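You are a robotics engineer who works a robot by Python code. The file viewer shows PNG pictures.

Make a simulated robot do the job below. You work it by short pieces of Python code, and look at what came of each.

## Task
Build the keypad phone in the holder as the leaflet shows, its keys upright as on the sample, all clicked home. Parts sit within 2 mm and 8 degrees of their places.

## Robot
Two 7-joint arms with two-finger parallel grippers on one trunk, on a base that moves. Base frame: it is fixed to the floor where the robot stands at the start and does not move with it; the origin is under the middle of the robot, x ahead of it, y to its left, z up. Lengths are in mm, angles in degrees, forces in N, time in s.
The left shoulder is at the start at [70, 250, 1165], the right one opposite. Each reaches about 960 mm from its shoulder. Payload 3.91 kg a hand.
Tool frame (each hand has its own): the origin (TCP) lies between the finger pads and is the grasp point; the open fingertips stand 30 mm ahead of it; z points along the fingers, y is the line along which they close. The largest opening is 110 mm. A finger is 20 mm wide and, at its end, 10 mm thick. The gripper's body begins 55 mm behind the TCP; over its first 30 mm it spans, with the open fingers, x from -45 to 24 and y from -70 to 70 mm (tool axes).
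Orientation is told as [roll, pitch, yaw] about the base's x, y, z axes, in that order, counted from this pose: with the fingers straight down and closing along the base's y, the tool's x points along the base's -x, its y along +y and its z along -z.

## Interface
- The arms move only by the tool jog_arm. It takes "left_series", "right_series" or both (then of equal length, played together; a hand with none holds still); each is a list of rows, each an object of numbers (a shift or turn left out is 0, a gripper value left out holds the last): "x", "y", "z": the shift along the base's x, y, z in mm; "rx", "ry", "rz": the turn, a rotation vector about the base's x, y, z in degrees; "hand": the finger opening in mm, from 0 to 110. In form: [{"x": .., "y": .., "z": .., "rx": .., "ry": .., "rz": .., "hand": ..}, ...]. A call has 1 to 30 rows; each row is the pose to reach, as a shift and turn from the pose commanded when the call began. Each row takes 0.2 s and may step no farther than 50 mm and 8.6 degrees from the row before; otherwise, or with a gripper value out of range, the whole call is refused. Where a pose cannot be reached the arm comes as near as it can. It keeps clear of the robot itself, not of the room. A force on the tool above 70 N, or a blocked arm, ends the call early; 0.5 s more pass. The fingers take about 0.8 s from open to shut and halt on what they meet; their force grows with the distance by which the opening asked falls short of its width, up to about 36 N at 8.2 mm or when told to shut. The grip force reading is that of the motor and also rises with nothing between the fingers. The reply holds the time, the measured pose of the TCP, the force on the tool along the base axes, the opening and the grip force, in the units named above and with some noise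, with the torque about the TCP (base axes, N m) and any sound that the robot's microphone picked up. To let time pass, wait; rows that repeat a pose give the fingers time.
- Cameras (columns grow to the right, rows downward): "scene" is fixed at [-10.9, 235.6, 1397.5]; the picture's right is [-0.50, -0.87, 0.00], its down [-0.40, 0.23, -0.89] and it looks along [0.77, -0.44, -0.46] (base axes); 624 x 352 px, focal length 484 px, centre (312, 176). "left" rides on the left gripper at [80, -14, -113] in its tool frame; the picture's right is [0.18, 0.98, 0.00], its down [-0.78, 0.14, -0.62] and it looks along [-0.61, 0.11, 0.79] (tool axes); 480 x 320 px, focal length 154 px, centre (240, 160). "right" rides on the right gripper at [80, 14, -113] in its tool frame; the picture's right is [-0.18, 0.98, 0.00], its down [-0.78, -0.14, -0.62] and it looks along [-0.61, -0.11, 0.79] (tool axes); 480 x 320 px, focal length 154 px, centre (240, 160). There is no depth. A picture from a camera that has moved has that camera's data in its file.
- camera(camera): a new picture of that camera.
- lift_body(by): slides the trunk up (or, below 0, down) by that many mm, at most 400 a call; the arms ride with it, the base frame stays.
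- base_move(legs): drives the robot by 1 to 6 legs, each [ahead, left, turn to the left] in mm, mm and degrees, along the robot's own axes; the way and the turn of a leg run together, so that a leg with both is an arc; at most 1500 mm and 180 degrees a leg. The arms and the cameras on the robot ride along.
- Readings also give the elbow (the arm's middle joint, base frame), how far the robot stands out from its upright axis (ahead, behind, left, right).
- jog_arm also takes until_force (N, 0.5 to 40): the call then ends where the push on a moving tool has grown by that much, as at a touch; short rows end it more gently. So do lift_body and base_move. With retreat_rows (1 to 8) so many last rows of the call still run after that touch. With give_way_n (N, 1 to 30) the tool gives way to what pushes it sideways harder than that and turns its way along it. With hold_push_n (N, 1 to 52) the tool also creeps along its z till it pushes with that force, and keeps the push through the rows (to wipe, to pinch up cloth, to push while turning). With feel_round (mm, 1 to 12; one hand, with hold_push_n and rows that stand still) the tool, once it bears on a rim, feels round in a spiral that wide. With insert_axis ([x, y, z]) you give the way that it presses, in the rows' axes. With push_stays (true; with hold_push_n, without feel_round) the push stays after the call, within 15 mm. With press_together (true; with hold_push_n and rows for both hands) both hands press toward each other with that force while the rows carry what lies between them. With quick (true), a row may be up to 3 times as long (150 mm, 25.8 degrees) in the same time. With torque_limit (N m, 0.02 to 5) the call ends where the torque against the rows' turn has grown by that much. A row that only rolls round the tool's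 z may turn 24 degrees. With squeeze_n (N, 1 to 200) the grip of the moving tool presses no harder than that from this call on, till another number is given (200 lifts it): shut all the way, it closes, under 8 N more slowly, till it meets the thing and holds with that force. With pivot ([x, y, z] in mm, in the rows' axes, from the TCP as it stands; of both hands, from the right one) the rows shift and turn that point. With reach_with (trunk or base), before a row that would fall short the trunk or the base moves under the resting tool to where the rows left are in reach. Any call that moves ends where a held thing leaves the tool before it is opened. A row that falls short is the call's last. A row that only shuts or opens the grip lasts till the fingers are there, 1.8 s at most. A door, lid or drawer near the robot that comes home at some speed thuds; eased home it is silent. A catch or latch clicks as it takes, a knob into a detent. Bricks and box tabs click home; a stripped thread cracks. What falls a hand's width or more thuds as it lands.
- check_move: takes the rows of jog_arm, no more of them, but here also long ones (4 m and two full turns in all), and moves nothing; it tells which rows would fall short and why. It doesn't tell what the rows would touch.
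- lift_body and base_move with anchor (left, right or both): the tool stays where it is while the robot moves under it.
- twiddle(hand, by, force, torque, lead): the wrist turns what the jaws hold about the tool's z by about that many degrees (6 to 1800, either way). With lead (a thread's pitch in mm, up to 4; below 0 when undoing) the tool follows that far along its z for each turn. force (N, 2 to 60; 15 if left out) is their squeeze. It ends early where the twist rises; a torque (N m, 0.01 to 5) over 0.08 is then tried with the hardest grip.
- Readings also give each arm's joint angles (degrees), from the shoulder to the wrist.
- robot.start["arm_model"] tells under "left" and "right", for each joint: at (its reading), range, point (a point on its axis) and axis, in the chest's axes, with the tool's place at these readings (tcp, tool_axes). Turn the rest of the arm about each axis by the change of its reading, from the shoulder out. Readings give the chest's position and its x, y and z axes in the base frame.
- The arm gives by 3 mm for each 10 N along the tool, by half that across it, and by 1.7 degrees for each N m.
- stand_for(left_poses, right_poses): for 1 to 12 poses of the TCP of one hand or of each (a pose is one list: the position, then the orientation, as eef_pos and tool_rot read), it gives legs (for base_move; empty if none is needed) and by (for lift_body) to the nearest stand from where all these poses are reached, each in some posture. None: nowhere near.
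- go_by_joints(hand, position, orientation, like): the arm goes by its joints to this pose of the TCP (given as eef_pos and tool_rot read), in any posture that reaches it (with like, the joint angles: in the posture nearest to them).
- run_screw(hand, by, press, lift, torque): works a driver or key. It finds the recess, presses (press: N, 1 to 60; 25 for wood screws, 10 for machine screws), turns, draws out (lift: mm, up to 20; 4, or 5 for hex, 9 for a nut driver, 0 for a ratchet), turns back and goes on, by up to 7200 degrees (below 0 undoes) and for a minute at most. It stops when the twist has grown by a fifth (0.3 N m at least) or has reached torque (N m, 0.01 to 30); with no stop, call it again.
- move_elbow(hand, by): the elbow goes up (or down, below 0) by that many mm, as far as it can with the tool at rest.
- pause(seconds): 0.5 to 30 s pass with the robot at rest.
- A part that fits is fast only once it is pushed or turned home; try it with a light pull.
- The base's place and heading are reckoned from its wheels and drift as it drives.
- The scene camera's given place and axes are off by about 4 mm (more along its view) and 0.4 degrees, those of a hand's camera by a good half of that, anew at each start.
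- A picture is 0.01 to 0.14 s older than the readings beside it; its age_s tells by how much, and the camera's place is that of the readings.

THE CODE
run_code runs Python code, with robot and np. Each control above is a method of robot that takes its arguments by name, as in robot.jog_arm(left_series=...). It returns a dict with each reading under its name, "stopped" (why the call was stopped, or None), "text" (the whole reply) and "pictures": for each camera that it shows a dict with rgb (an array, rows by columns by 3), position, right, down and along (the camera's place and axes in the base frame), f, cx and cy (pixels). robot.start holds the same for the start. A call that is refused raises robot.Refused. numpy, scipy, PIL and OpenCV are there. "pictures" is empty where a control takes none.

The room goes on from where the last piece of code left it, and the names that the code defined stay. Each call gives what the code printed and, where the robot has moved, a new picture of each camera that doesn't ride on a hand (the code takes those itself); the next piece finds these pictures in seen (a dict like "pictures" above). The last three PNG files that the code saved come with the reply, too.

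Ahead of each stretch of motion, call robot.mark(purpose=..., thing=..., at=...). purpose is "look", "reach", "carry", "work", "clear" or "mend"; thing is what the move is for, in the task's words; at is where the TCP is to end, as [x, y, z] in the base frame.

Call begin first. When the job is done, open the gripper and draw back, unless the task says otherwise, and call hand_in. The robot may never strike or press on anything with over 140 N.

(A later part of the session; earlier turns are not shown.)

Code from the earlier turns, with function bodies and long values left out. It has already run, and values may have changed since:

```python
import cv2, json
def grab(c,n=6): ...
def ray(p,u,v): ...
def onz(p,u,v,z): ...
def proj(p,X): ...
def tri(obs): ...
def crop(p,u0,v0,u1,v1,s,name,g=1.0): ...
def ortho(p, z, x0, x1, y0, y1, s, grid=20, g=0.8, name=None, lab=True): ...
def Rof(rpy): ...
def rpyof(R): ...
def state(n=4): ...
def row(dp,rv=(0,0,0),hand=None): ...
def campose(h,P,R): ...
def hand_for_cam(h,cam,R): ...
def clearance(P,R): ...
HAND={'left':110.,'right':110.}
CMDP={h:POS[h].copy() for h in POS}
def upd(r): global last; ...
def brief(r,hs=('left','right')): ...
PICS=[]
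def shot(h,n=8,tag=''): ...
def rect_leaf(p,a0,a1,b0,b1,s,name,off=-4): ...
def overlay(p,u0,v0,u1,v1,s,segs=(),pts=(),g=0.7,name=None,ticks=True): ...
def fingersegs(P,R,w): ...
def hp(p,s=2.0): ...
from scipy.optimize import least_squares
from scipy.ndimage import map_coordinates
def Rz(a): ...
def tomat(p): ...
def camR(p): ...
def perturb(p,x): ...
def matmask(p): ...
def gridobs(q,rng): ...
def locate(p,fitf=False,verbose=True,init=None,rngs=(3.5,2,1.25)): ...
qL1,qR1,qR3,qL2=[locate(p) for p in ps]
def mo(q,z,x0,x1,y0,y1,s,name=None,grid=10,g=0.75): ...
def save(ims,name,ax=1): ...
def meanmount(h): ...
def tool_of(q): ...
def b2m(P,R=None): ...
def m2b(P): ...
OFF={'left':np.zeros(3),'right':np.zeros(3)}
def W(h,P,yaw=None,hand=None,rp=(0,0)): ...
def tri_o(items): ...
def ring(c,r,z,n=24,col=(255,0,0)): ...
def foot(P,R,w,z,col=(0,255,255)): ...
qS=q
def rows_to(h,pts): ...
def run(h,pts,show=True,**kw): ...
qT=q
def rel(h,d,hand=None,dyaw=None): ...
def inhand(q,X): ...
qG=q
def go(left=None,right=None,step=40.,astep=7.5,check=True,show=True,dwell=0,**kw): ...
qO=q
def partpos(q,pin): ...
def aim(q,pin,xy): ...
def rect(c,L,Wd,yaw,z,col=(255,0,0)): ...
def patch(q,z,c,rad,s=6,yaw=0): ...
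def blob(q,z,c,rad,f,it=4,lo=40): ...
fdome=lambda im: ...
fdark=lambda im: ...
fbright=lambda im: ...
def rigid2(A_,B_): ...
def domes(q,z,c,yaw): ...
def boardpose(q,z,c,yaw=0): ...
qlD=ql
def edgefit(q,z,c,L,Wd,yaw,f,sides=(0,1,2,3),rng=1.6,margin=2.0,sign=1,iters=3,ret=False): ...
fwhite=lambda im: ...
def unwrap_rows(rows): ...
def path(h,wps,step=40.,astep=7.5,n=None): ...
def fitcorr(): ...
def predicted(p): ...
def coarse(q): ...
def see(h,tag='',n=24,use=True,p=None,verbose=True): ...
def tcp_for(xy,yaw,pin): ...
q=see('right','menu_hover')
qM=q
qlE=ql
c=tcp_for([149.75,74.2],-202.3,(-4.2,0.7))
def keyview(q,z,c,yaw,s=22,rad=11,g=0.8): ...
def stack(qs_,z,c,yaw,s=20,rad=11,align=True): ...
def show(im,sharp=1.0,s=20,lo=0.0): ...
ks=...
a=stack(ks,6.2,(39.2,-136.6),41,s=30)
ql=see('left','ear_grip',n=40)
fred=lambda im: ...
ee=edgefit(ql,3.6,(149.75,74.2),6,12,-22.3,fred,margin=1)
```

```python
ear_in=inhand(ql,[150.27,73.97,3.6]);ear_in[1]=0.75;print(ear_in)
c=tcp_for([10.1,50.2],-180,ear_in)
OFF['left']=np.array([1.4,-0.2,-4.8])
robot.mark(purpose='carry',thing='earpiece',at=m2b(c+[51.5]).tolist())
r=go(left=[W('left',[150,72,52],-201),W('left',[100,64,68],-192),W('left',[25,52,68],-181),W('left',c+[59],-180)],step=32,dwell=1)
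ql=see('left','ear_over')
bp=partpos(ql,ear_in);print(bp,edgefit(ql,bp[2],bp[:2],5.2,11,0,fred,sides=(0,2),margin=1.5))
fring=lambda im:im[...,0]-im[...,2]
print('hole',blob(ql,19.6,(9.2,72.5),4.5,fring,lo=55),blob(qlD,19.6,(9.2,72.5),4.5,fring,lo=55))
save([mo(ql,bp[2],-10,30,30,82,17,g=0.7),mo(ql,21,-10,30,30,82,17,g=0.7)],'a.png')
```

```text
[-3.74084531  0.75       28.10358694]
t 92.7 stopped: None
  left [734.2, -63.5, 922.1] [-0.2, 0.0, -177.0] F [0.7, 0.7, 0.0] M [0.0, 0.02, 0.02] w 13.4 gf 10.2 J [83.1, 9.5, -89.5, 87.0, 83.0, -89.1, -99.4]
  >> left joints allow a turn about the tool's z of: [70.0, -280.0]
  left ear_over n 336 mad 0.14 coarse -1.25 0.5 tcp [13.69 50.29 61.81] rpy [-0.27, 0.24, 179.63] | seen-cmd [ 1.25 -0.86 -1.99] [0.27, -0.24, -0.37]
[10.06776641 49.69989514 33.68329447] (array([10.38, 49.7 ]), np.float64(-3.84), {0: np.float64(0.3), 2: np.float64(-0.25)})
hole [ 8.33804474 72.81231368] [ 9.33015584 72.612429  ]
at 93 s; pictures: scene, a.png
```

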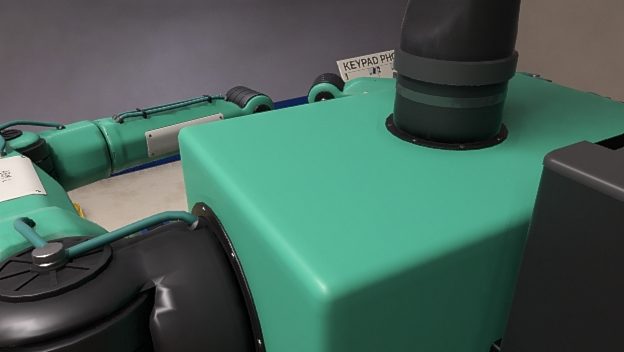

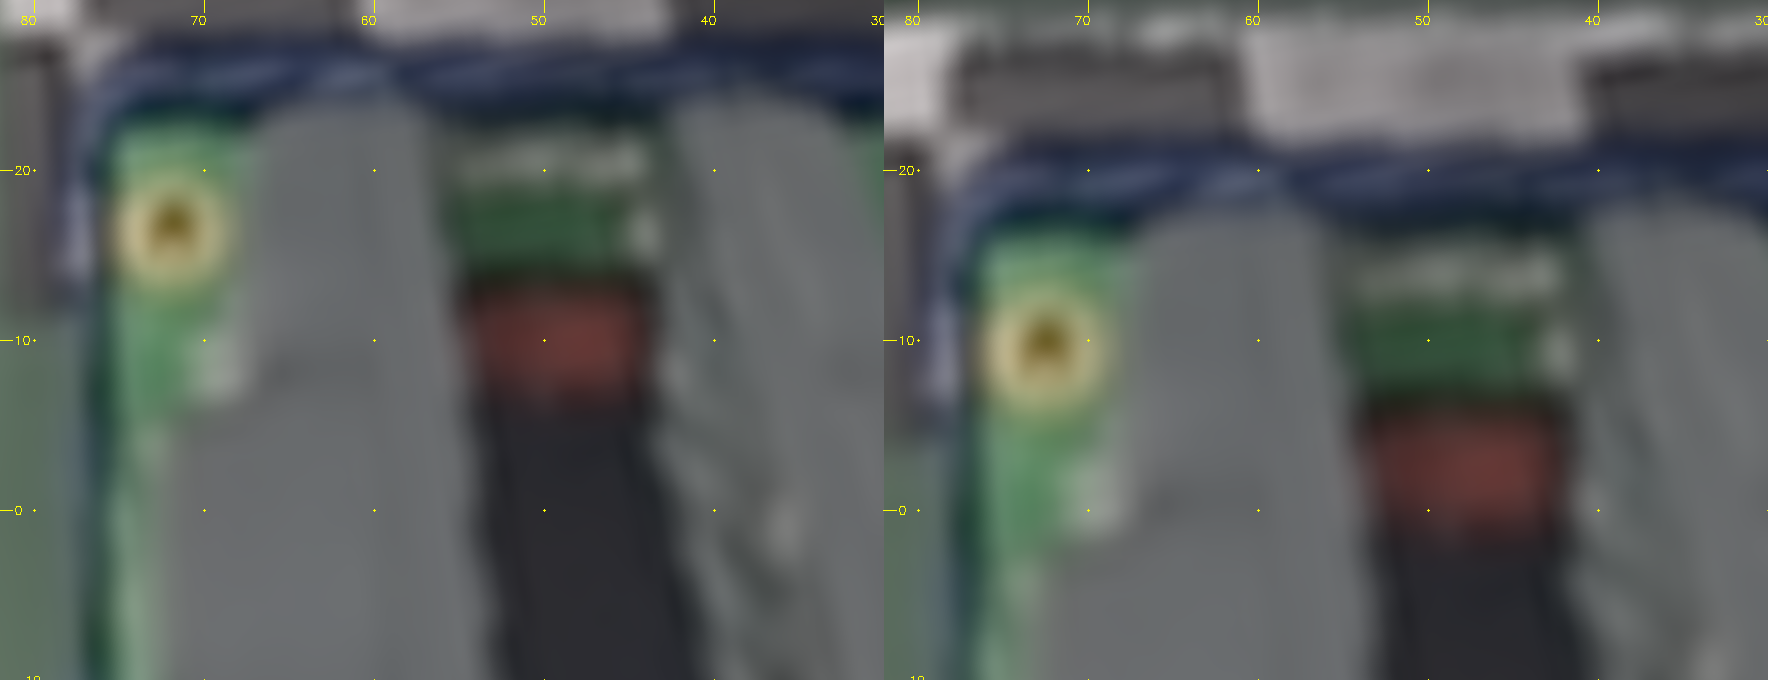

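```python
ear_in=inhand(ql,[10.2,49.7,bp[2]])
OFF['left']=np.array([1.3,-0.65,-2.4])
c=aim(ql,ear_in,[9.55,50.3])
r=run('left',[W('left',c+[z],-179.8) for z in [58.5,56,54.5]+list(np.arange(53.6,47,-0.7))],until_force=2.5)
ql=see('left','ear_down')
bp=partpos(ql,ear_in);print(bp,edgefit(ql,bp[2],bp[:2],5.2,11,0,fred,sides=(0,2),margin=1.5))
print('hole',blob(ql,19.6,(9.2,72.5),4.5,fring,lo=55))
save([mo(ql,bp[2],-10,30,30,82,17,g=0.7),mo(ql,21,-10,30,30,82,17,g=0.7)],'a.png')
```

```text
t 94.5 stopped: stopped in row 7 (left hand): the force on the tool changed by as much as was asked; the commanded pose now lies on the row's line, as far along as the tool got
  left [732.7, -60.9, 912.4] [-0.3, 0.0, -176.5] F [1.7, 0.2, 0.4] M [0.01, -0.02, -0.02] w 13.4 gf 10.2 J [82.4, 9.6, -89.8, 87.2, 82.3, -88.7, -98.7]
  >> left joints allow a turn about the tool's z of: [70.0, -280.0]
  >> stopped in row 7 (left hand): the force on the tool changed by as much as was asked; the commanded pose now lies on the row's line, as far along as the tool got
  left ear_down n 325 mad 0.16 coarse 0.25 0.5 tcp [12.09 50.96 52.95] rpy [-0.32, 0.16, -179.88] | seen-cmd [ 0.34 -0.58 -3.41] [0.32, -0.16, -0.08]
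[ 8.55728068 50.36109886 24.82980727] (array([ 8.62, 50.36]), np.float64(-0.03), {0: np.float64(-0.2), 2: np.float64(0.14)})
hole [ 8.30331576 73.06532236]
at 95 s; pictures: scene, a.png
```

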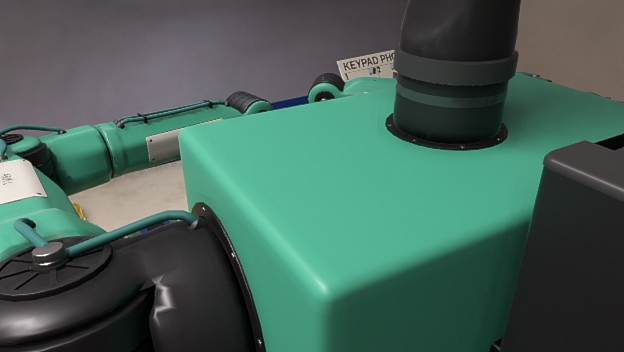

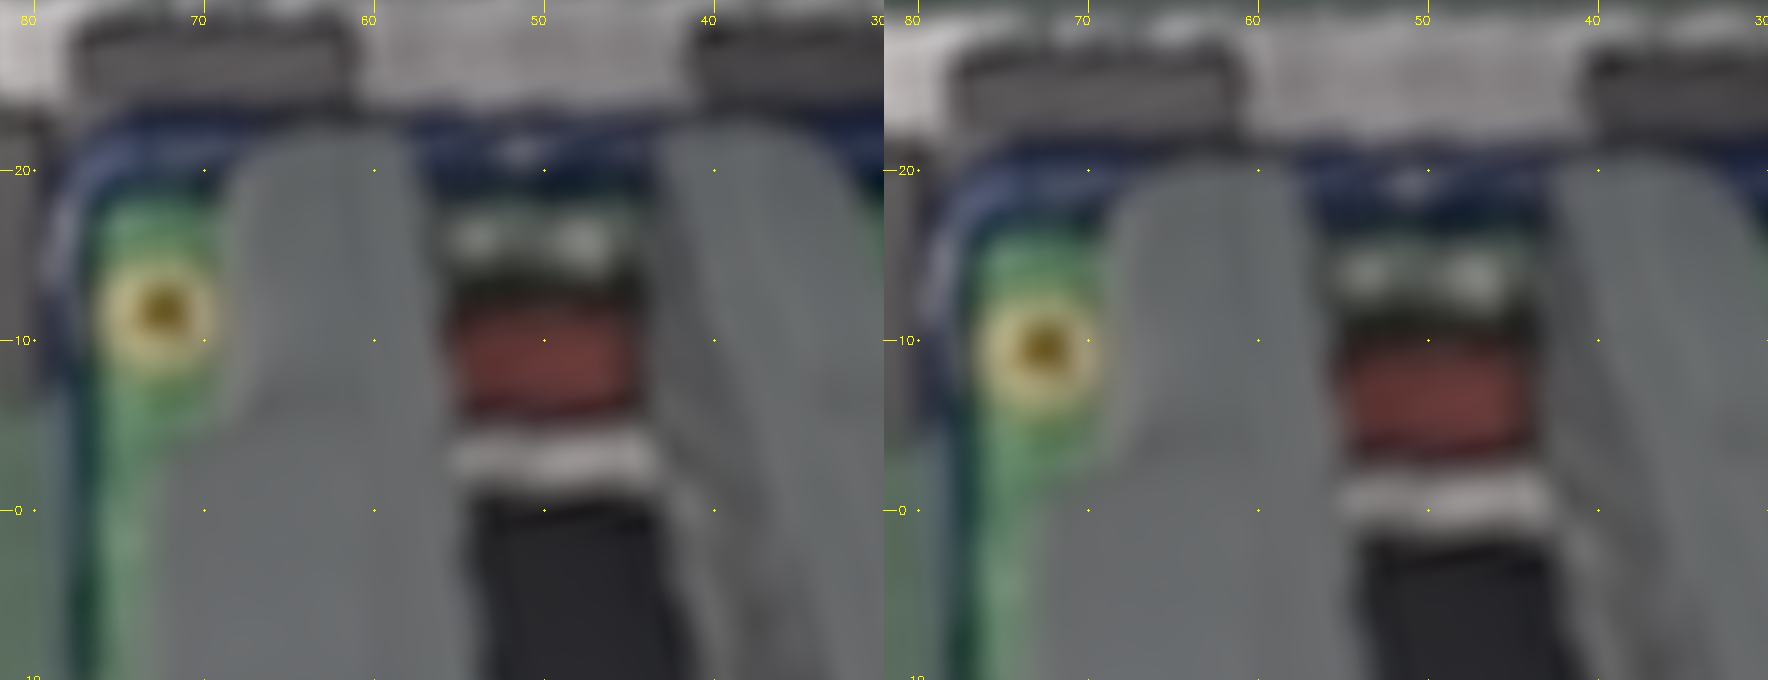

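```python
r=run('left',[rel('left',[0.7,0,0.2])]+[rel('left',[0.7,0,-d]) for d in np.arange(0.5,6.1,0.6)],until_force=3)
ql=see('left','ear_down2')
bp=partpos(ql,ear_in);print(bp,edgefit(ql,bp[2],bp[:2],5.2,11,0,fred,sides=(0,2),margin=1.5))
print('hole',blob(ql,19.6,(9.2,72.5),4.5,fring,lo=55))
save([mo(ql,bp[2],-10,30,30,82,17,g=0.7)],'a.png')
```

```text
t 96.2 stopped: stopped in row 6 (left hand): the force on the tool changed by as much as was asked; the commanded pose now lies on the row's line, as far along as the tool got
  left [734.2, -62.4, 912.5] [-0.3, -0.1, -176.5] F [0.2, 0.1, -0.4] M [0.0, 0.0, 0.01] w 13.4 gf 10.0 J [82.3, 9.5, -89.8, 86.9, 82.3, -88.7, -98.9]
  >> left joints allow a turn about the tool's z of: [70.0, -280.0]
  >> stopped in row 6 (left hand): the force on the tool changed by as much as was asked; the commanded pose now lies on the row's line, as far along as the tool got
  left ear_down2 n 321 mad 0.15 coarse 0.0 0.5 tcp [12.95 50.51 52.66] rpy [-0.34, 0.1, -179.9] | seen-cmd [ 0.5  -1.03 -3.8 ] [0.34, -0.1, -0.1]
[ 9.38624888 49.92111234 24.54602069] (array([ 9.31, 49.92]), np.float64(-0.83), {0: np.float64(-0.21), 2: np.float64(-0.02)})
hole [ 7.95353496 73.25923884]
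at 96 s; pictures: scene, a.png
```

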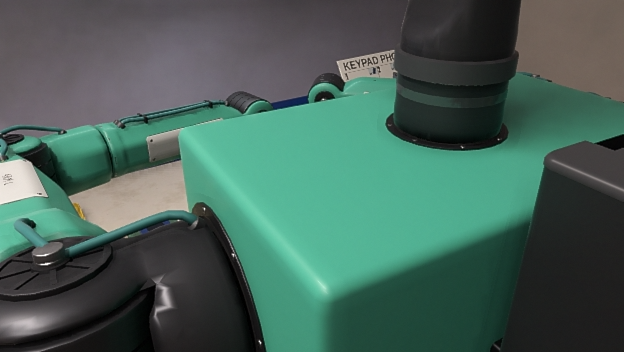

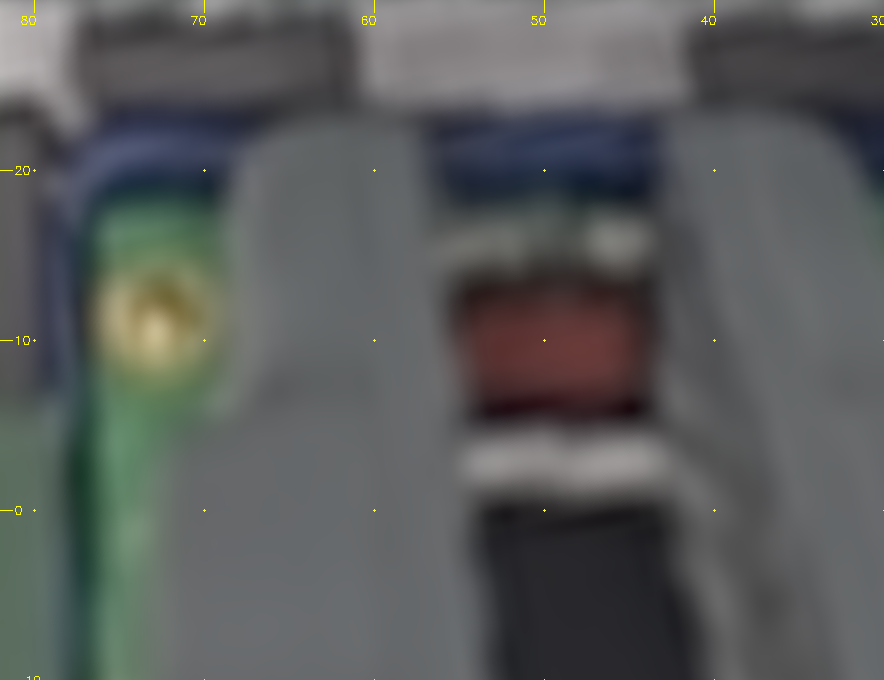

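```python
def ringfit(q,z,c,r0=3.3):
    c=np.array(c,float)
    for it in range(3):
        im,X=patch(q,z,c,6,s=8); g=im[...,0]/ (im[...,1]+1); pts=[]
        for a in np.linspace(0,2*np.pi,36,endpoint=False):
            rr=np.arange(r0-1.2,r0+1.3,0.1); v=map_coordinates(g,[48+8*rr*np.cos(a),48+8*rr*np.sin(a)],order=1); d=-np.gradient(v); k=d.argmax()
            if 0<k<len(rr)-1 and d[k]>0.008: pts.append([rr[k]*np.cos(a),rr[k]*np.sin(a)])
        pts=np.array(pts); s=least_squares(lambda x:np.hypot(pts[:,0]-x[0],pts[:,1]-x[1])-x[2],[0,0,r0],loss='soft_l1',f_scale=.2); c=c+s.x[:2]
    return c.round(2),s.x[2].round(2),len(pts)
for p in PICS:
    if p['tag'] in('disp_hover','disp_grip','disp_over','disp_down','disp_press','disp_press2','ear_over','ear_down','ear_down2') and p['h']=='left': print(p['tag'],ringfit(p['q'],19.6,(8.8,72.7)))
qe=[p['q'] for p in PICS if p['tag']=='ear_over'][0]
save([mo(ql,22.6,-45,25,20,82,12,g=0.6),mo(qe,22.6,-45,25,20,82,12,g=0.6)],'a.png')
```

```text
disp_hover (array([ 9.5 , 73.03]), np.float64(3.77), 35)
disp_grip (array([ 9.51, 72.73]), np.float64(3.71), 34)
disp_over (array([ 9.27, 72.67]), np.float64(3.93), 33)
disp_down (array([ 9.07, 73.45]), np.float64(3.89), 36)
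disp_press (array([ 8.55, 73.28]), np.float64(3.89), 35)
disp_press2 (array([ 8.87, 73.06]), np.float64(3.89), 36)
ear_over (array([ 8.35, 73.31]), np.float64(3.51), 25)
ear_down (array([ 8.33, 73.64]), np.float64(3.66), 29)
ear_down2 (array([ 8.25, 74.3 ]), np.float64(3.3), 35)
at 96 s; pictures: a.png
```

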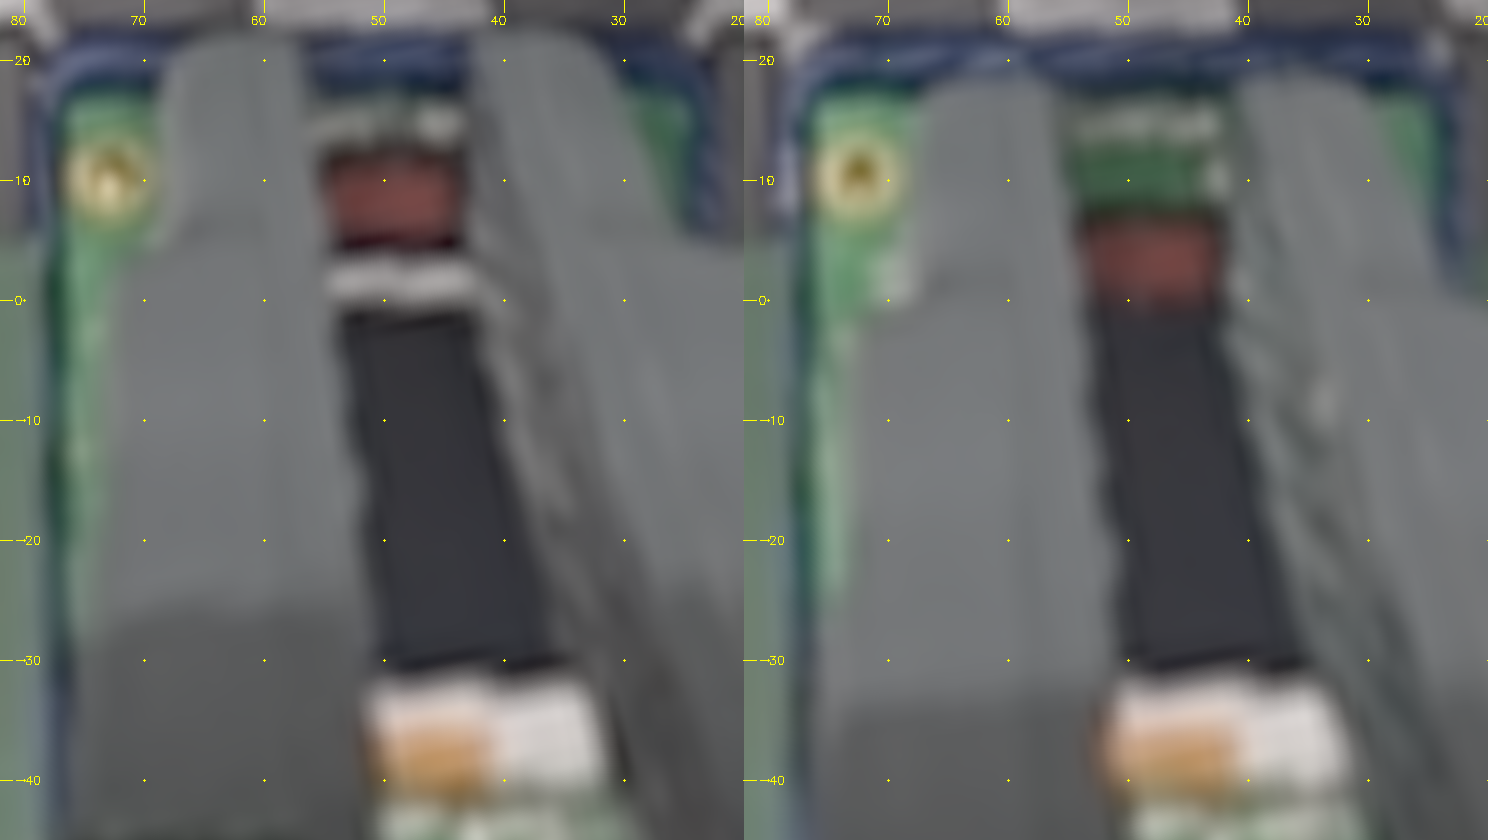

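```python
def wiggle(h,c0,rad,push=2.5,n=8,turns=1,**kw):
    pts=[rel(h,[c0[0],c0[1],0])]+[rel(h,[c0[0]+rad*np.cos(a),c0[1]+rad*np.sin(a),0]) for a in np.linspace(0,2*np.pi*turns,int(n*turns),endpoint=False)]+[rel(h,[c0[0],c0[1],0])]*2
    return run(h,pts,hold_push_n=push,**kw)
r=wiggle('left',(0.3,0.45),0.6)
ql=see('left','ear_down3')
bp=partpos(ql,ear_in);print(bp,edgefit(ql,bp[2],bp[:2],5.2,11,0,fred,sides=(0,2),margin=1.5))
save([mo(ql,bp[2],-10,30,30,82,17,g=0.7)],'a.png')
```

```text
t 98.6 stopped: None
  left [733.7, -60.9, 912.9] [-0.3, -0.1, -176.5] F [0.0, 0.3, 3.2] M [-0.02, -0.02, -0.03] w 13.3 gf 10.1 J [82.2, 9.5, -89.8, 86.7, 82.2, -88.7, -99.2]
  >> left joints allow a turn about the tool's z of: [70.0, -280.0]
  left ear_down3 n 325 mad 0.14 coarse -1.5 0.5 tcp [13.77 51.28 51.71] rpy [-0.3, 0.08, -179.91] | seen-cmd [ 1.03 -0.71 -5.15] [0.3, -0.08, -0.11]
[10.20665213 50.67335711 23.59437911] (array([10.26, 50.67]), np.float64(0.11), {0: np.float64(-0.22), 2: np.float64(0.15)})
at 99 s; pictures: scene, a.png
```

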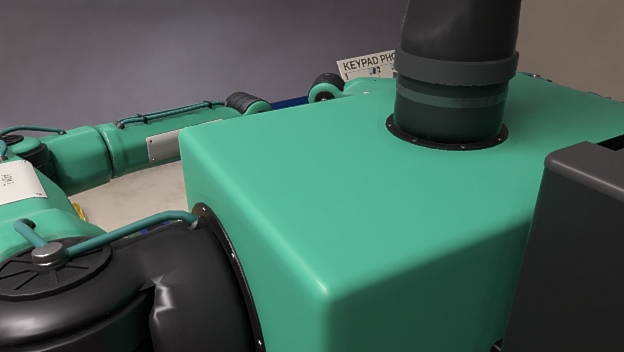

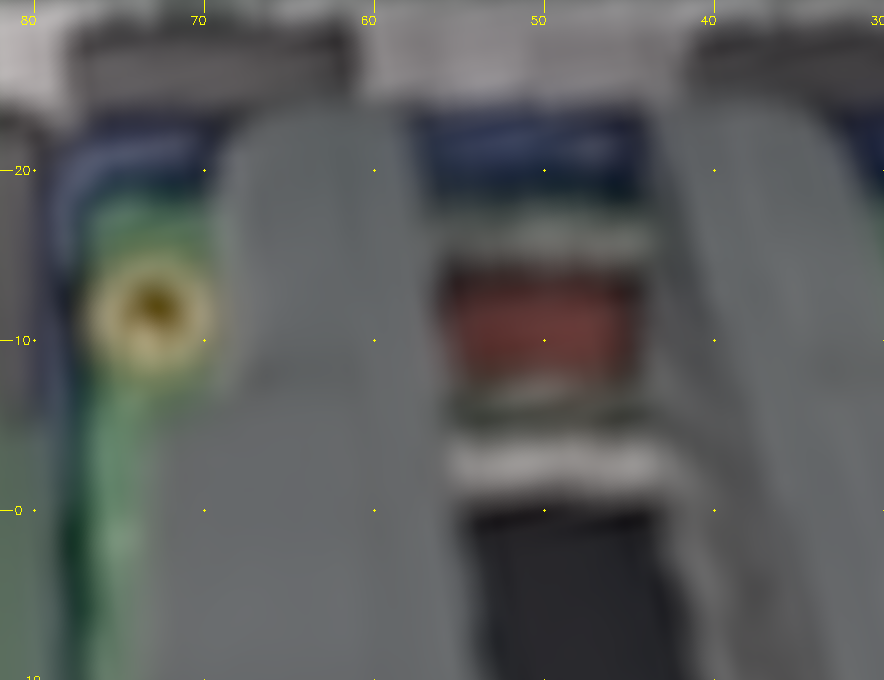

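```python
robot.mark(purpose='work',thing='earpiece: press home',at=m2b([14.5,50.5,53]).tolist())
r=run('left',[rel('left',[0,0,0.6],19),rel('left',[0.3,0,3.5]),rel('left',[0.7,0,6])],show=False)
ql=see('left','ear_rel')
save([mo(ql,23,-10,30,30,82,17,g=0.7)],'a.png')
```

```text
left ear_rel n 326 mad 0.14 coarse -0.5 0.75 tcp [15.05 51.67 57.1 ] rpy [-0.07, 0.45, -179.93] | seen-cmd [ 1.6  -0.32 -5.76] [0.07, -0.45, -0.13]
at 100 s; pictures: scene, a.png
```

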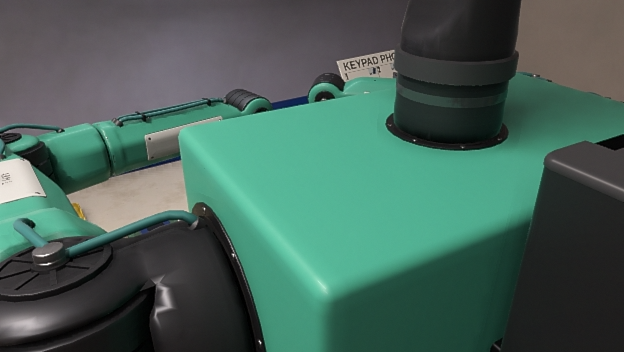

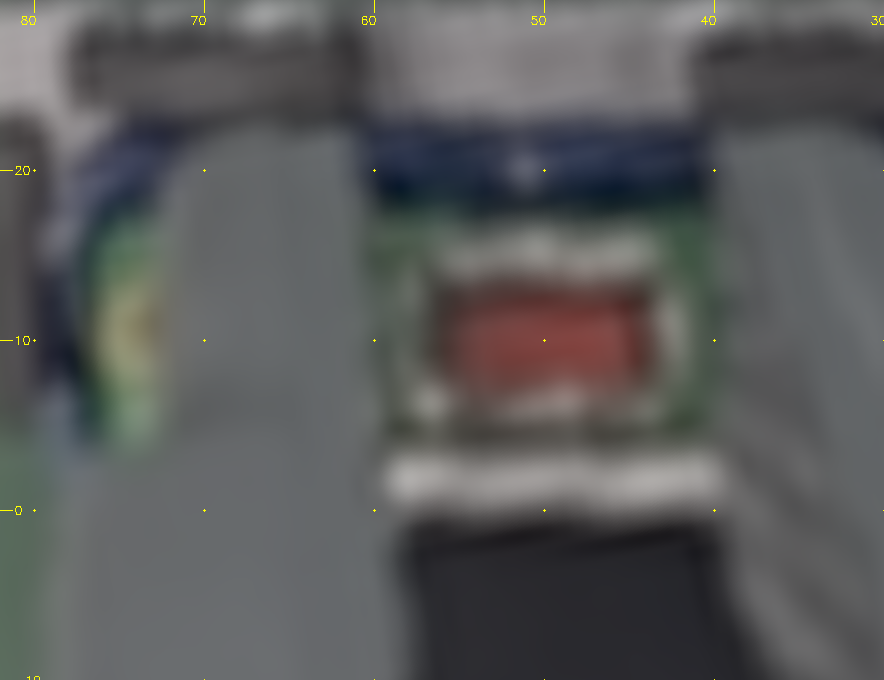

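```python
r=run('left',[rel('left',[0,-0.8,-1],2)]+[rel('left',[0,-0.8,-d]) for d in np.arange(2.5,11,1.1)],until_force=7)
ql=see('left','ear_press')
ks=[p['q'] for p in PICS if 'q' in p]
def views(c,z,minres=0.85,vmax=160,tags=None):
    out=[]
    for p in PICS:
        if 'q' not in p: continue
        k=p['q'];uv=proj(k,np.array([*c,z]))
        if not(12<uv[0]<468 and 10<uv[1]<vmax): continue
        J=np.stack([proj(k,np.array([c[0]+1,c[1],z]))-uv,proj(k,np.array([c[0],c[1]+1,z]))-uv]); sv=np.linalg.svd(J)[1]
        if sv[1]>=minres: out.append((sv[1],p))
    out.sort(key=lambda a:-a[0]); return [p['q'] for s_,p in out]
KEYS={'CALL':((-21,-7.5),6.2),'END':((-78,163),13),'1':((-42,238),13),'2':((-115,200),13),'#':((-42,123),13),'6?':((-101,114),6.2),'7':((-121,-55),6.2),'9':((-60,-42.5),6.2),'5':((67,-19),6.2),'8':((37.5,-81.6),6.2),'4':((64.5,-137),6.2),'lab':((77,135),6.5),'farA':((131.5,103),6.2),'farB':((129,155),6.2)}
ims=[]
for nm,(c,z) in KEYS.items():
    vs=views(c,z,0.45)
    if not vs: print(nm,'none'); continue
    im=keyview(vs[0],z,c,0,s=10,rad=15).copy(); cv2.putText(im,nm,(3,15),0,0.6,(255,255,0),1); ims.append(im); print(nm,len(vs),vs[0]['h'],vs[0]['tag'])
while len(ims)%5: ims.append(ims[0]*0)
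save([np.concatenate(ims[i:i+5],1) for i in range(0,len(ims),5)],'a.png',0)
```

```text
t 101.9 stopped: stopped in row 8 (left hand): the force on the tool changed by as much as was asked; the commanded pose now lies on the row's line, as far along as the tool got
  left [735.8, -61.7, 914.4] [-0.3, 0.0, -176.4] F [0.1, 0.9, 0.6] M [0.0, 0.0, -0.01] w 0.0 gf 10.5 J [82.2, 9.5, -89.6, 86.8, 82.1, -88.9, -99.0]
  >> left joints allow a turn about the tool's z of: [70.0, -280.0]
  >> stopped in row 8 (left hand): the force on the tool changed by as much as was asked; the commanded pose now lies on the row's line, as far along as the tool got
  left ear_press n 319 mad 0.14 coarse 0.0 0.5 tcp [13.74 50.73 52.93] rpy [-0.34, 0.2, -179.91] | seen-cmd [ 0.3  -0.46 -5.43] [0.34, -0.2, -0.11]
CALL 37 right spk_touch2
END 20 left bat_touch
1 31 left obs
2 7 right board_down
# 45 left bat_touch
6? 22 left bat_down
7 17 right board_low
9 27 right spk_touch2
5 20 left disp_press
8 21 left disp_hover
4 18 right spk_touch
lab 18 left ear_down
farA 10 left spk_down2
farB 7 left spk_down2
at 102 s; pictures: scene, a.png
```

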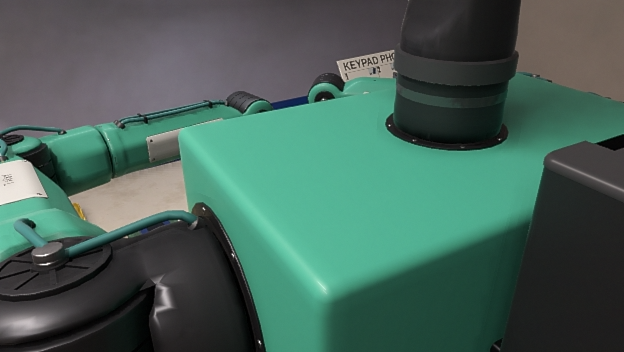

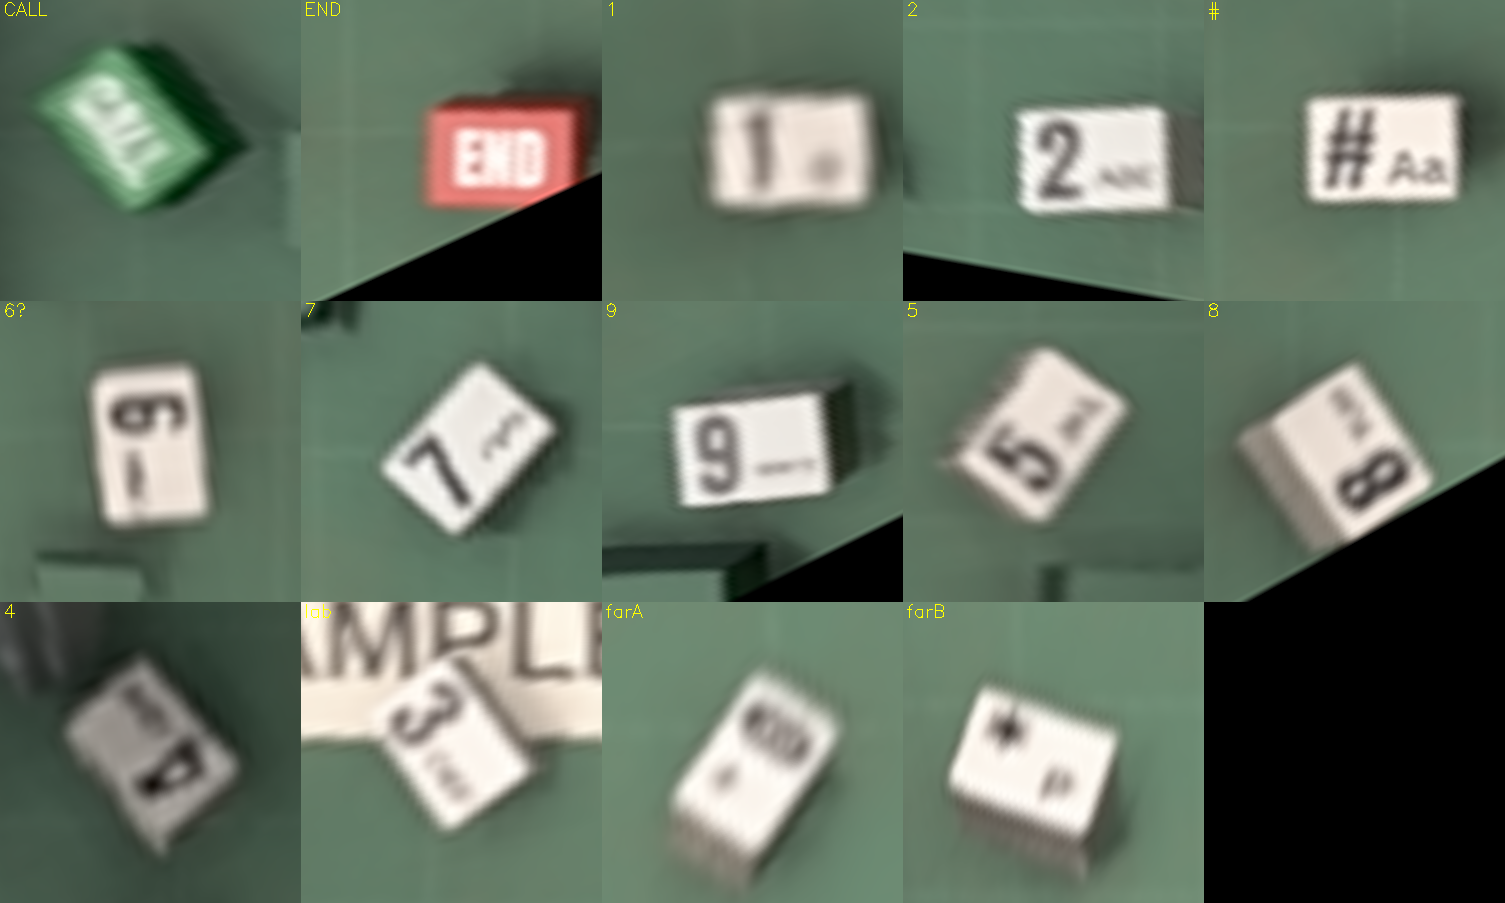

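```python
vs=views((60,210),12.5,0.6,vmax=190);print([(k['h'],k['tag']) for k in vs[:8]])
save([mo(k,12.5,20,105,178,242,9,g=0.9) for k in (vs[0],vs[2],vs[5])],'a.png')
KEYS={'CALL':((-21.3,-5),6.2,-50),'END':((-78.7,158),13,0),'1':((-42,234),13,0),'2':((-116,196),13,1.5),'#':((-41.8,120),13,0),'6':((-100.5,114),6.2,-85),'7':((-120.7,-56.8),6.2,47),'9':((-59.8,-42.5),6.2,6),'5':((68.6,-17.8),6.2,54),'8':((37,-81.6),6.2,125),'4':((64.8,-137),6.2,128),'3':((77.8,134.7),6.5,-51),'0':((132,102.5),6.2,-123),'*':((127.8,157),6.2,-22),'MENU':((39.2,-136.6),6.2,-139)}
# height from the printed digit, by matching views from different sides
def keyheight(nm,zs):
    c,z0,yaw=KEYS[nm]; vs=views(c,z0,0.6,vmax=150)[:30]; best=[]
    fg=(lambda im:im[...,0])
    ref=vs[0]; X0=np.array([*c,z0]); out=[]
    for z in zs:
        cc=onz(ref,*proj(ref,X0),z)[:2]; a=fg(patch(ref,z,cc,4.5,s=3,yaw=yaw)[0]).ravel(); sc=[]
        for k in vs[1:]:
            b=fg(patch(k,z,cc,4.5,s=3,yaw=yaw)[0]).ravel(); sc.append(np.corrcoef(a,b)[0,1])
        out.append(np.nanmean(np.clip(sc,0,1)**2))
    return zs[int(np.argmax(out))],round(max(out),2)
for nm in ('9','5','8','6','7','CALL'): print(nm,keyheight(nm,np.arange(4.5,9,0.1)))
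for nm in ('END','1','2','#'): print(nm,keyheight(nm,np.arange(10,16,0.1)))
```

```text
[('left', 'ear_down'), ('left', 'ear_down3'), ('left', 'ear_down2'), ('left', 'ear_press'), ('left', 'ear_rel'), ('left', 'ear_over')]
9 (np.float64(5.999999999999995), np.float64(0.87))
5 (np.float64(6.099999999999994), np.float64(0.95))
8 (np.float64(5.899999999999995), np.float64(0.86))
6 (np.float64(5.899999999999995), np.float64(0.89))
7 (np.float64(5.899999999999995), np.float64(0.92))
CALL (np.float64(5.999999999999995), np.float64(0.94))
END (np.float64(12.59999999999999), np.float64(0.53))
1 (np.float64(12.89999999999999), np.float64(0.93))
2 (np.float64(12.99999999999999), np.float64(0.97))
# (np.float64(12.89999999999999), np.float64(0.88))
at 102 s; pictures: a.png
```

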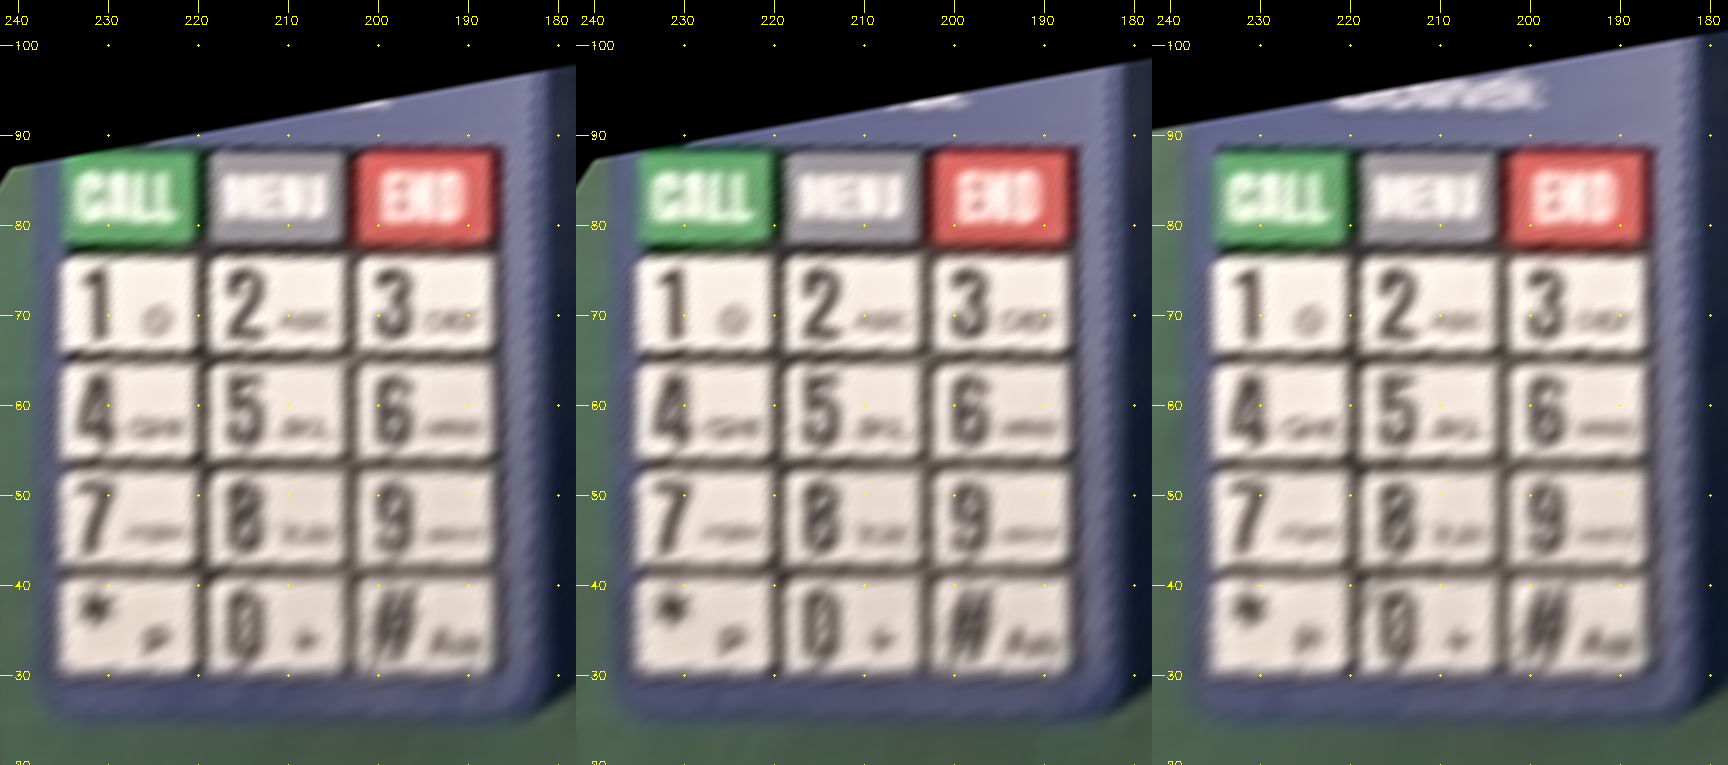

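```python
def fkey(nm):
    if nm=='CALL': return lambda im:im[...,1]-0.6*im[...,0]
    if nm=='END': return lambda im:im[...,0]
    if nm=='MENU': return lambda im:im[...,0]+im[...,2]-im[...,1]
    return lambda im:im[...,0]
for nm,(c,z,yaw) in list(KEYS.items()):
    z=13.0 if z>10 else (6.3 if nm=='3' else 6.0)
    vs=views(c,z,0.7,vmax=150)[:14]; F=[]
    for k in vs:
        try:
            cc,yy,o=edgefit(k,z,c,10.2,14.8,yaw,fkey(nm),margin=1.8,rng=1.4)
            if None not in o.values(): F.append([*cc,yy,10.2+o[0]-o[2],14.8+o[1]-o[3]])
        except Exception as ex: pass
    F=np.array(F); m=np.median(F,0); print(nm,len(F),m.round(2),(1.48*np.median(abs(F-m),0)).round(2))
    KEYS[nm]=(m[:2],z,m[2])
ims=[]
for nm,(c,z,yaw) in KEYS.items():
    vs=views(c,z,0.7,vmax=150); im=keyview(vs[0],z,c,yaw,s=14,rad=10).copy(); cv2.putText(im,nm,(3,15),0,0.6,(255,255,0),1)
    cv2.rectangle(im,(int(140-7.4*14),int(140-5.1*14)),(int(140+7.4*14),int(140+5.1*14)),(255,0,0),1); ims.append(im)
save([np.concatenate(ims[i:i+5],1) for i in range(0,15,5)],'a.png',0)
```

```text
CALL 6 [-18.97  -4.67 -49.88   9.97  14.52] [0.16 0.1  1.11 0.13 0.15]
END 14 [-78.91 158.12  -0.82   9.62  14.36] [0.09 0.1  0.47 0.17 0.17]
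1 13 [-42.05 233.96   0.71  10.2   14.92] [0.07 0.16 0.56 0.18 0.31]
2 7 [-115.88  196.03    1.76   10.09   14.54] [0.03 0.07 0.19 0.13 0.27]
# 14 [-41.84 120.26   1.02  10.26  14.8 ] [0.04 0.08 0.24 0.14 0.09]
6 14 [-100.46  114.04  -84.95   10.19   14.78] [0.08 0.04 0.27 0.08 0.12]
7 14 [-120.66  -56.42   47.85   10.14   14.7 ] [0.04 0.17 0.5  0.14 0.16]
9 14 [-60.1  -42.28   5.98  10.09  14.7 ] [0.09 0.06 0.21 0.21 0.1 ]
5 14 [ 68.74 -18.04  53.76  10.4   14.86] [0.02 0.04 0.3  0.24 0.1 ]
8 12 [ 37.57 -81.81 124.56  10.2   14.72] [0.04 0.18 0.91 0.13 0.14]
4 10 [  64.94 -137.08  131.1    10.58   14.84] [0.05 0.07 0.39 0.6  0.29]
3 14 [ 77.69 135.64 -54.7   10.18  14.6 ] [0.17 0.06 2.7  0.15 0.22]
0 6 [ 130.64  102.5  -123.44   10.26   15.44] [0.04 0.   0.18 0.04 0.04]
* 7 [128.37 157.14 -19.64  10.51  14.62] [0.06 0.03 0.43 0.09 0.03]
MENU 7 [  39.33 -136.51 -139.72    9.7    14.49] [0.12 0.09 0.59 0.03 0.06]
at 102 s; pictures: a.png
```

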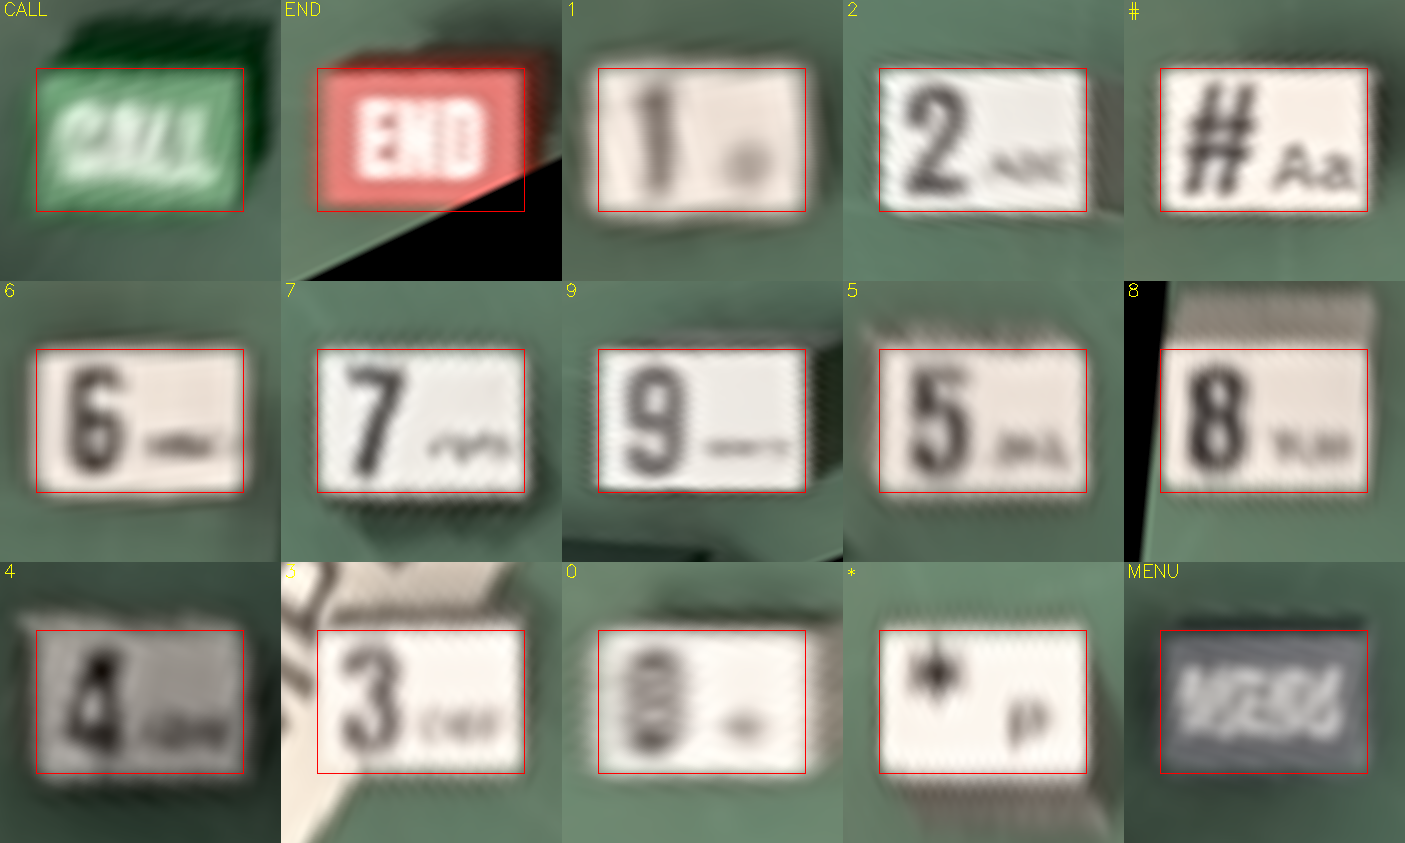

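```python
def footprint(c,yaw,w,z):
    return foot(np.array([c[0],c[1],30.]),Rof([0,0,yaw]),w,z)
def mo2(q,z,x0,x1,y0,y1,s,segs=(),g=0.7):
    im=mo(q,z,x0,x1,y0,y1,s,g=g)
    for sg in segs:
        f=lambda X:(int((y1-X[1])*s),int((x1-X[0])*s)); cv2.line(im,f(sg[0]),f(sg[1]),sg[2] if len(sg)>2 else (255,0,0),1,cv2.LINE_AA)
    return im
c,z,yaw=KEYS['CALL']
vs=views((-20,-10),7,0.8,vmax=150);print([(k['h'],k['tag']) for k in vs])
t=tcp_for(c,yaw,(-4.0,0))
kk=[p['q'] for p in PICS if p['tag']=='disp_hover' and p['h']=='left'][0]
save([mo2(k,z_,-55,15,-45,30,9,footprint(t,yaw,18.5,0)) for k,z_ in ((qR3,7),(qO,7),(qR3,12))],'a.png')
```

```text
[('right', 'spk_touch2'), ('right', 'spk_c'), ('right', 'spk_touch'), ('right', 'spk_grip'), ('right', 'spk_grip2'), ('right', 'spk_hover')]
at 102 s; pictures: none, as the robot has not moved
```

View /workdir/runs/start0/a.png

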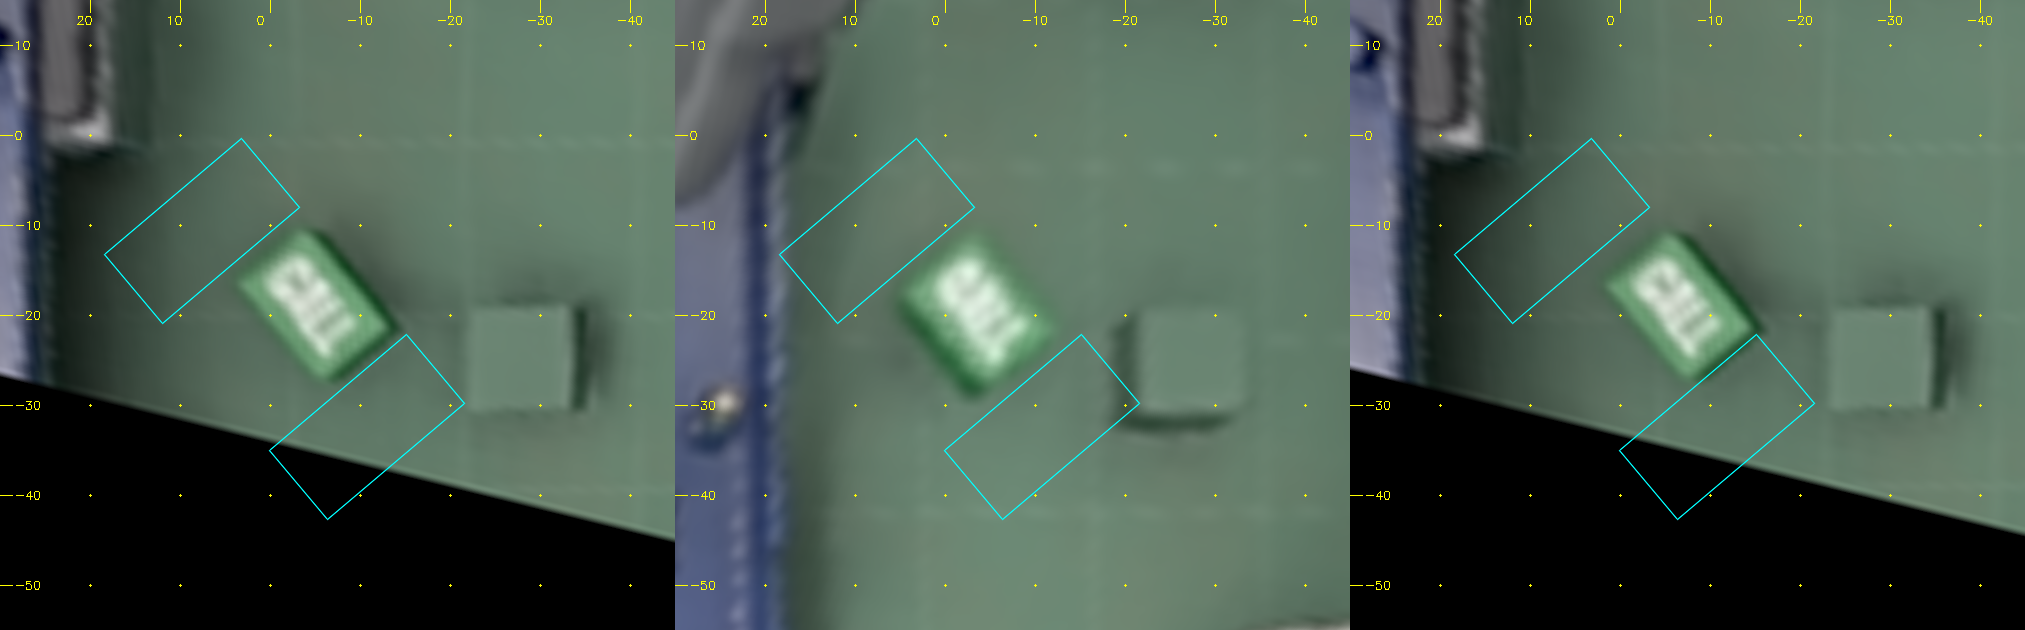

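```python
H='right'
KL,KW=10.0,14.6
def look(tag,w=0.65,n=24):
    old=OFF[H].copy(); q=see(H,tag,n=n); OFF[H]=w*OFF[H]+(1-w)*old; return q
def keyfit(q,nm,c,z,yaw,sides=(0,1,2,3)):
    return edgefit(q,z,c,KL,KW,yaw,fkey(nm),margin=1.8,rng=1.4,sides=sides)
def unw(yaw,ref): return yaw+360*np.round((ref-yaw)/360)
YAW={'right':-39.}
def travel(dst,yaw,hand,zsafe=66,extra=None,h='right',astep=8.0,step=34):
    P0=b2m(CMDP[h])+OFF[h]; y0=YAW[h]; dst=np.array(dst,float); d=dst[:2]-P0[:2]; L=np.linalg.norm(d); u=d/max(L,1e-6); w0=HAND[h]
    hh=lambda f:None if hand is None else w0+(hand-w0)*f
    a=min(0.2*L,18)
    wps=[]
    z1=max(P0[2],min(zsafe-4,P0[2]+22))
    if z1>P0[2]+1: wps.append(W(h,[*(P0[:2]+u*0.5),z1],y0,hh(0)))
    wps+=[W(h,[*(P0[:2]+u*a),zsafe],y0+(yaw-y0)*0.12,hh(.15)),W(h,[*(P0[:2]+d/2),zsafe+2],y0+(yaw-y0)*0.5,hh(.6)),W(h,[*(dst[:2]-u*a),zsafe],y0+(yaw-y0)*0.88,hh(1))]
    if dst[2]<zsafe-12: wps.append(W(h,[*(dst[:2]-u*1.0),dst[2]+10],y0+(yaw-y0)*0.99,hh(1)))
    wps.append(W(h,dst,yaw,hand))
    kw={h:wps}
    if extra: kw.update(extra)
    r=go(**kw,step=step,astep=astep,dwell=1,show=False); YAW[h]=yaw; note(r,h); return r
def note(r,h='right'):
    s=[l for l in r['text'].split('\n') if l.startswith('heard')]
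    print('  t',r['t'],'F',r[h+'_ft_force'],'w',r[h+'_grip_width'],'gf',r[h+'_finger_force'],'J7',r[h+'_joint angles'][6],(r['stopped'] or '')[:75],s)
K={}
def key_hover(nm,tyaw,fwd,opening=19.5,extra=None):
    c,z,yaw=KEYS[nm]; t=tcp_for(c,tyaw,(-fwd,0))
    robot.mark(purpose='reach',thing='key '+nm,at=m2b(t+[z+27]).tolist())
    travel(t+[z+37],tyaw,opening,extra=extra)
    q=look('hover_'+nm,0.8); f=keyfit(q,nm,c,z,yaw); print('  key',f,'was',np.round(c,2),round(yaw,1))
    K.clear();K.update(nm=nm,c=np.array(c),z=z,yaw=yaw,tyaw=tyaw,fwd=fwd,qh=q)
    overlay(q,200,105,280,165,12,fingersegs(q['TP'],q['TR'],q['w'])+rect(c,KL,KW,yaw,z,(255,0,255))+foot(q['TP'],q['TR'],q['w'],z-3),name='a.png')
    return q
OFF['left']=np.array([1.,-.5,-5.]);OFF['right']=np.array([3.5,-.9,-5.4])
q=key_hover('CALL',-55,4.8,19,extra=dict(left=[W('left',[14,53,72],-180,5),W('left',[10,130,110],-172,20),W('left',[0,390,150],-150,40)]))
```

```text
t 105.9 F [0.1, -0.2, 0.5] w 19.7 gf 0.3 J7 -56.7  []
  right hover_CALL n 185 mad 0.16 coarse 0.25 0.25 tcp [-20.97  -0.88  43.12] rpy [-0.1, -0.46, -55.24] | seen-cmd [ 4.25 -1.04 -5.28] [-0.43, -0.19, -0.24]
  key (array([-19.34,  -4.08]), np.float64(-48.5), {0: np.float64(-0.43), 1: np.float64(-0.12), 2: np.float64(0.13), 3: np.float64(0.04)}) was [-18.97  -4.67] -49.9
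at 106 s; pictures: scene, a.png
```

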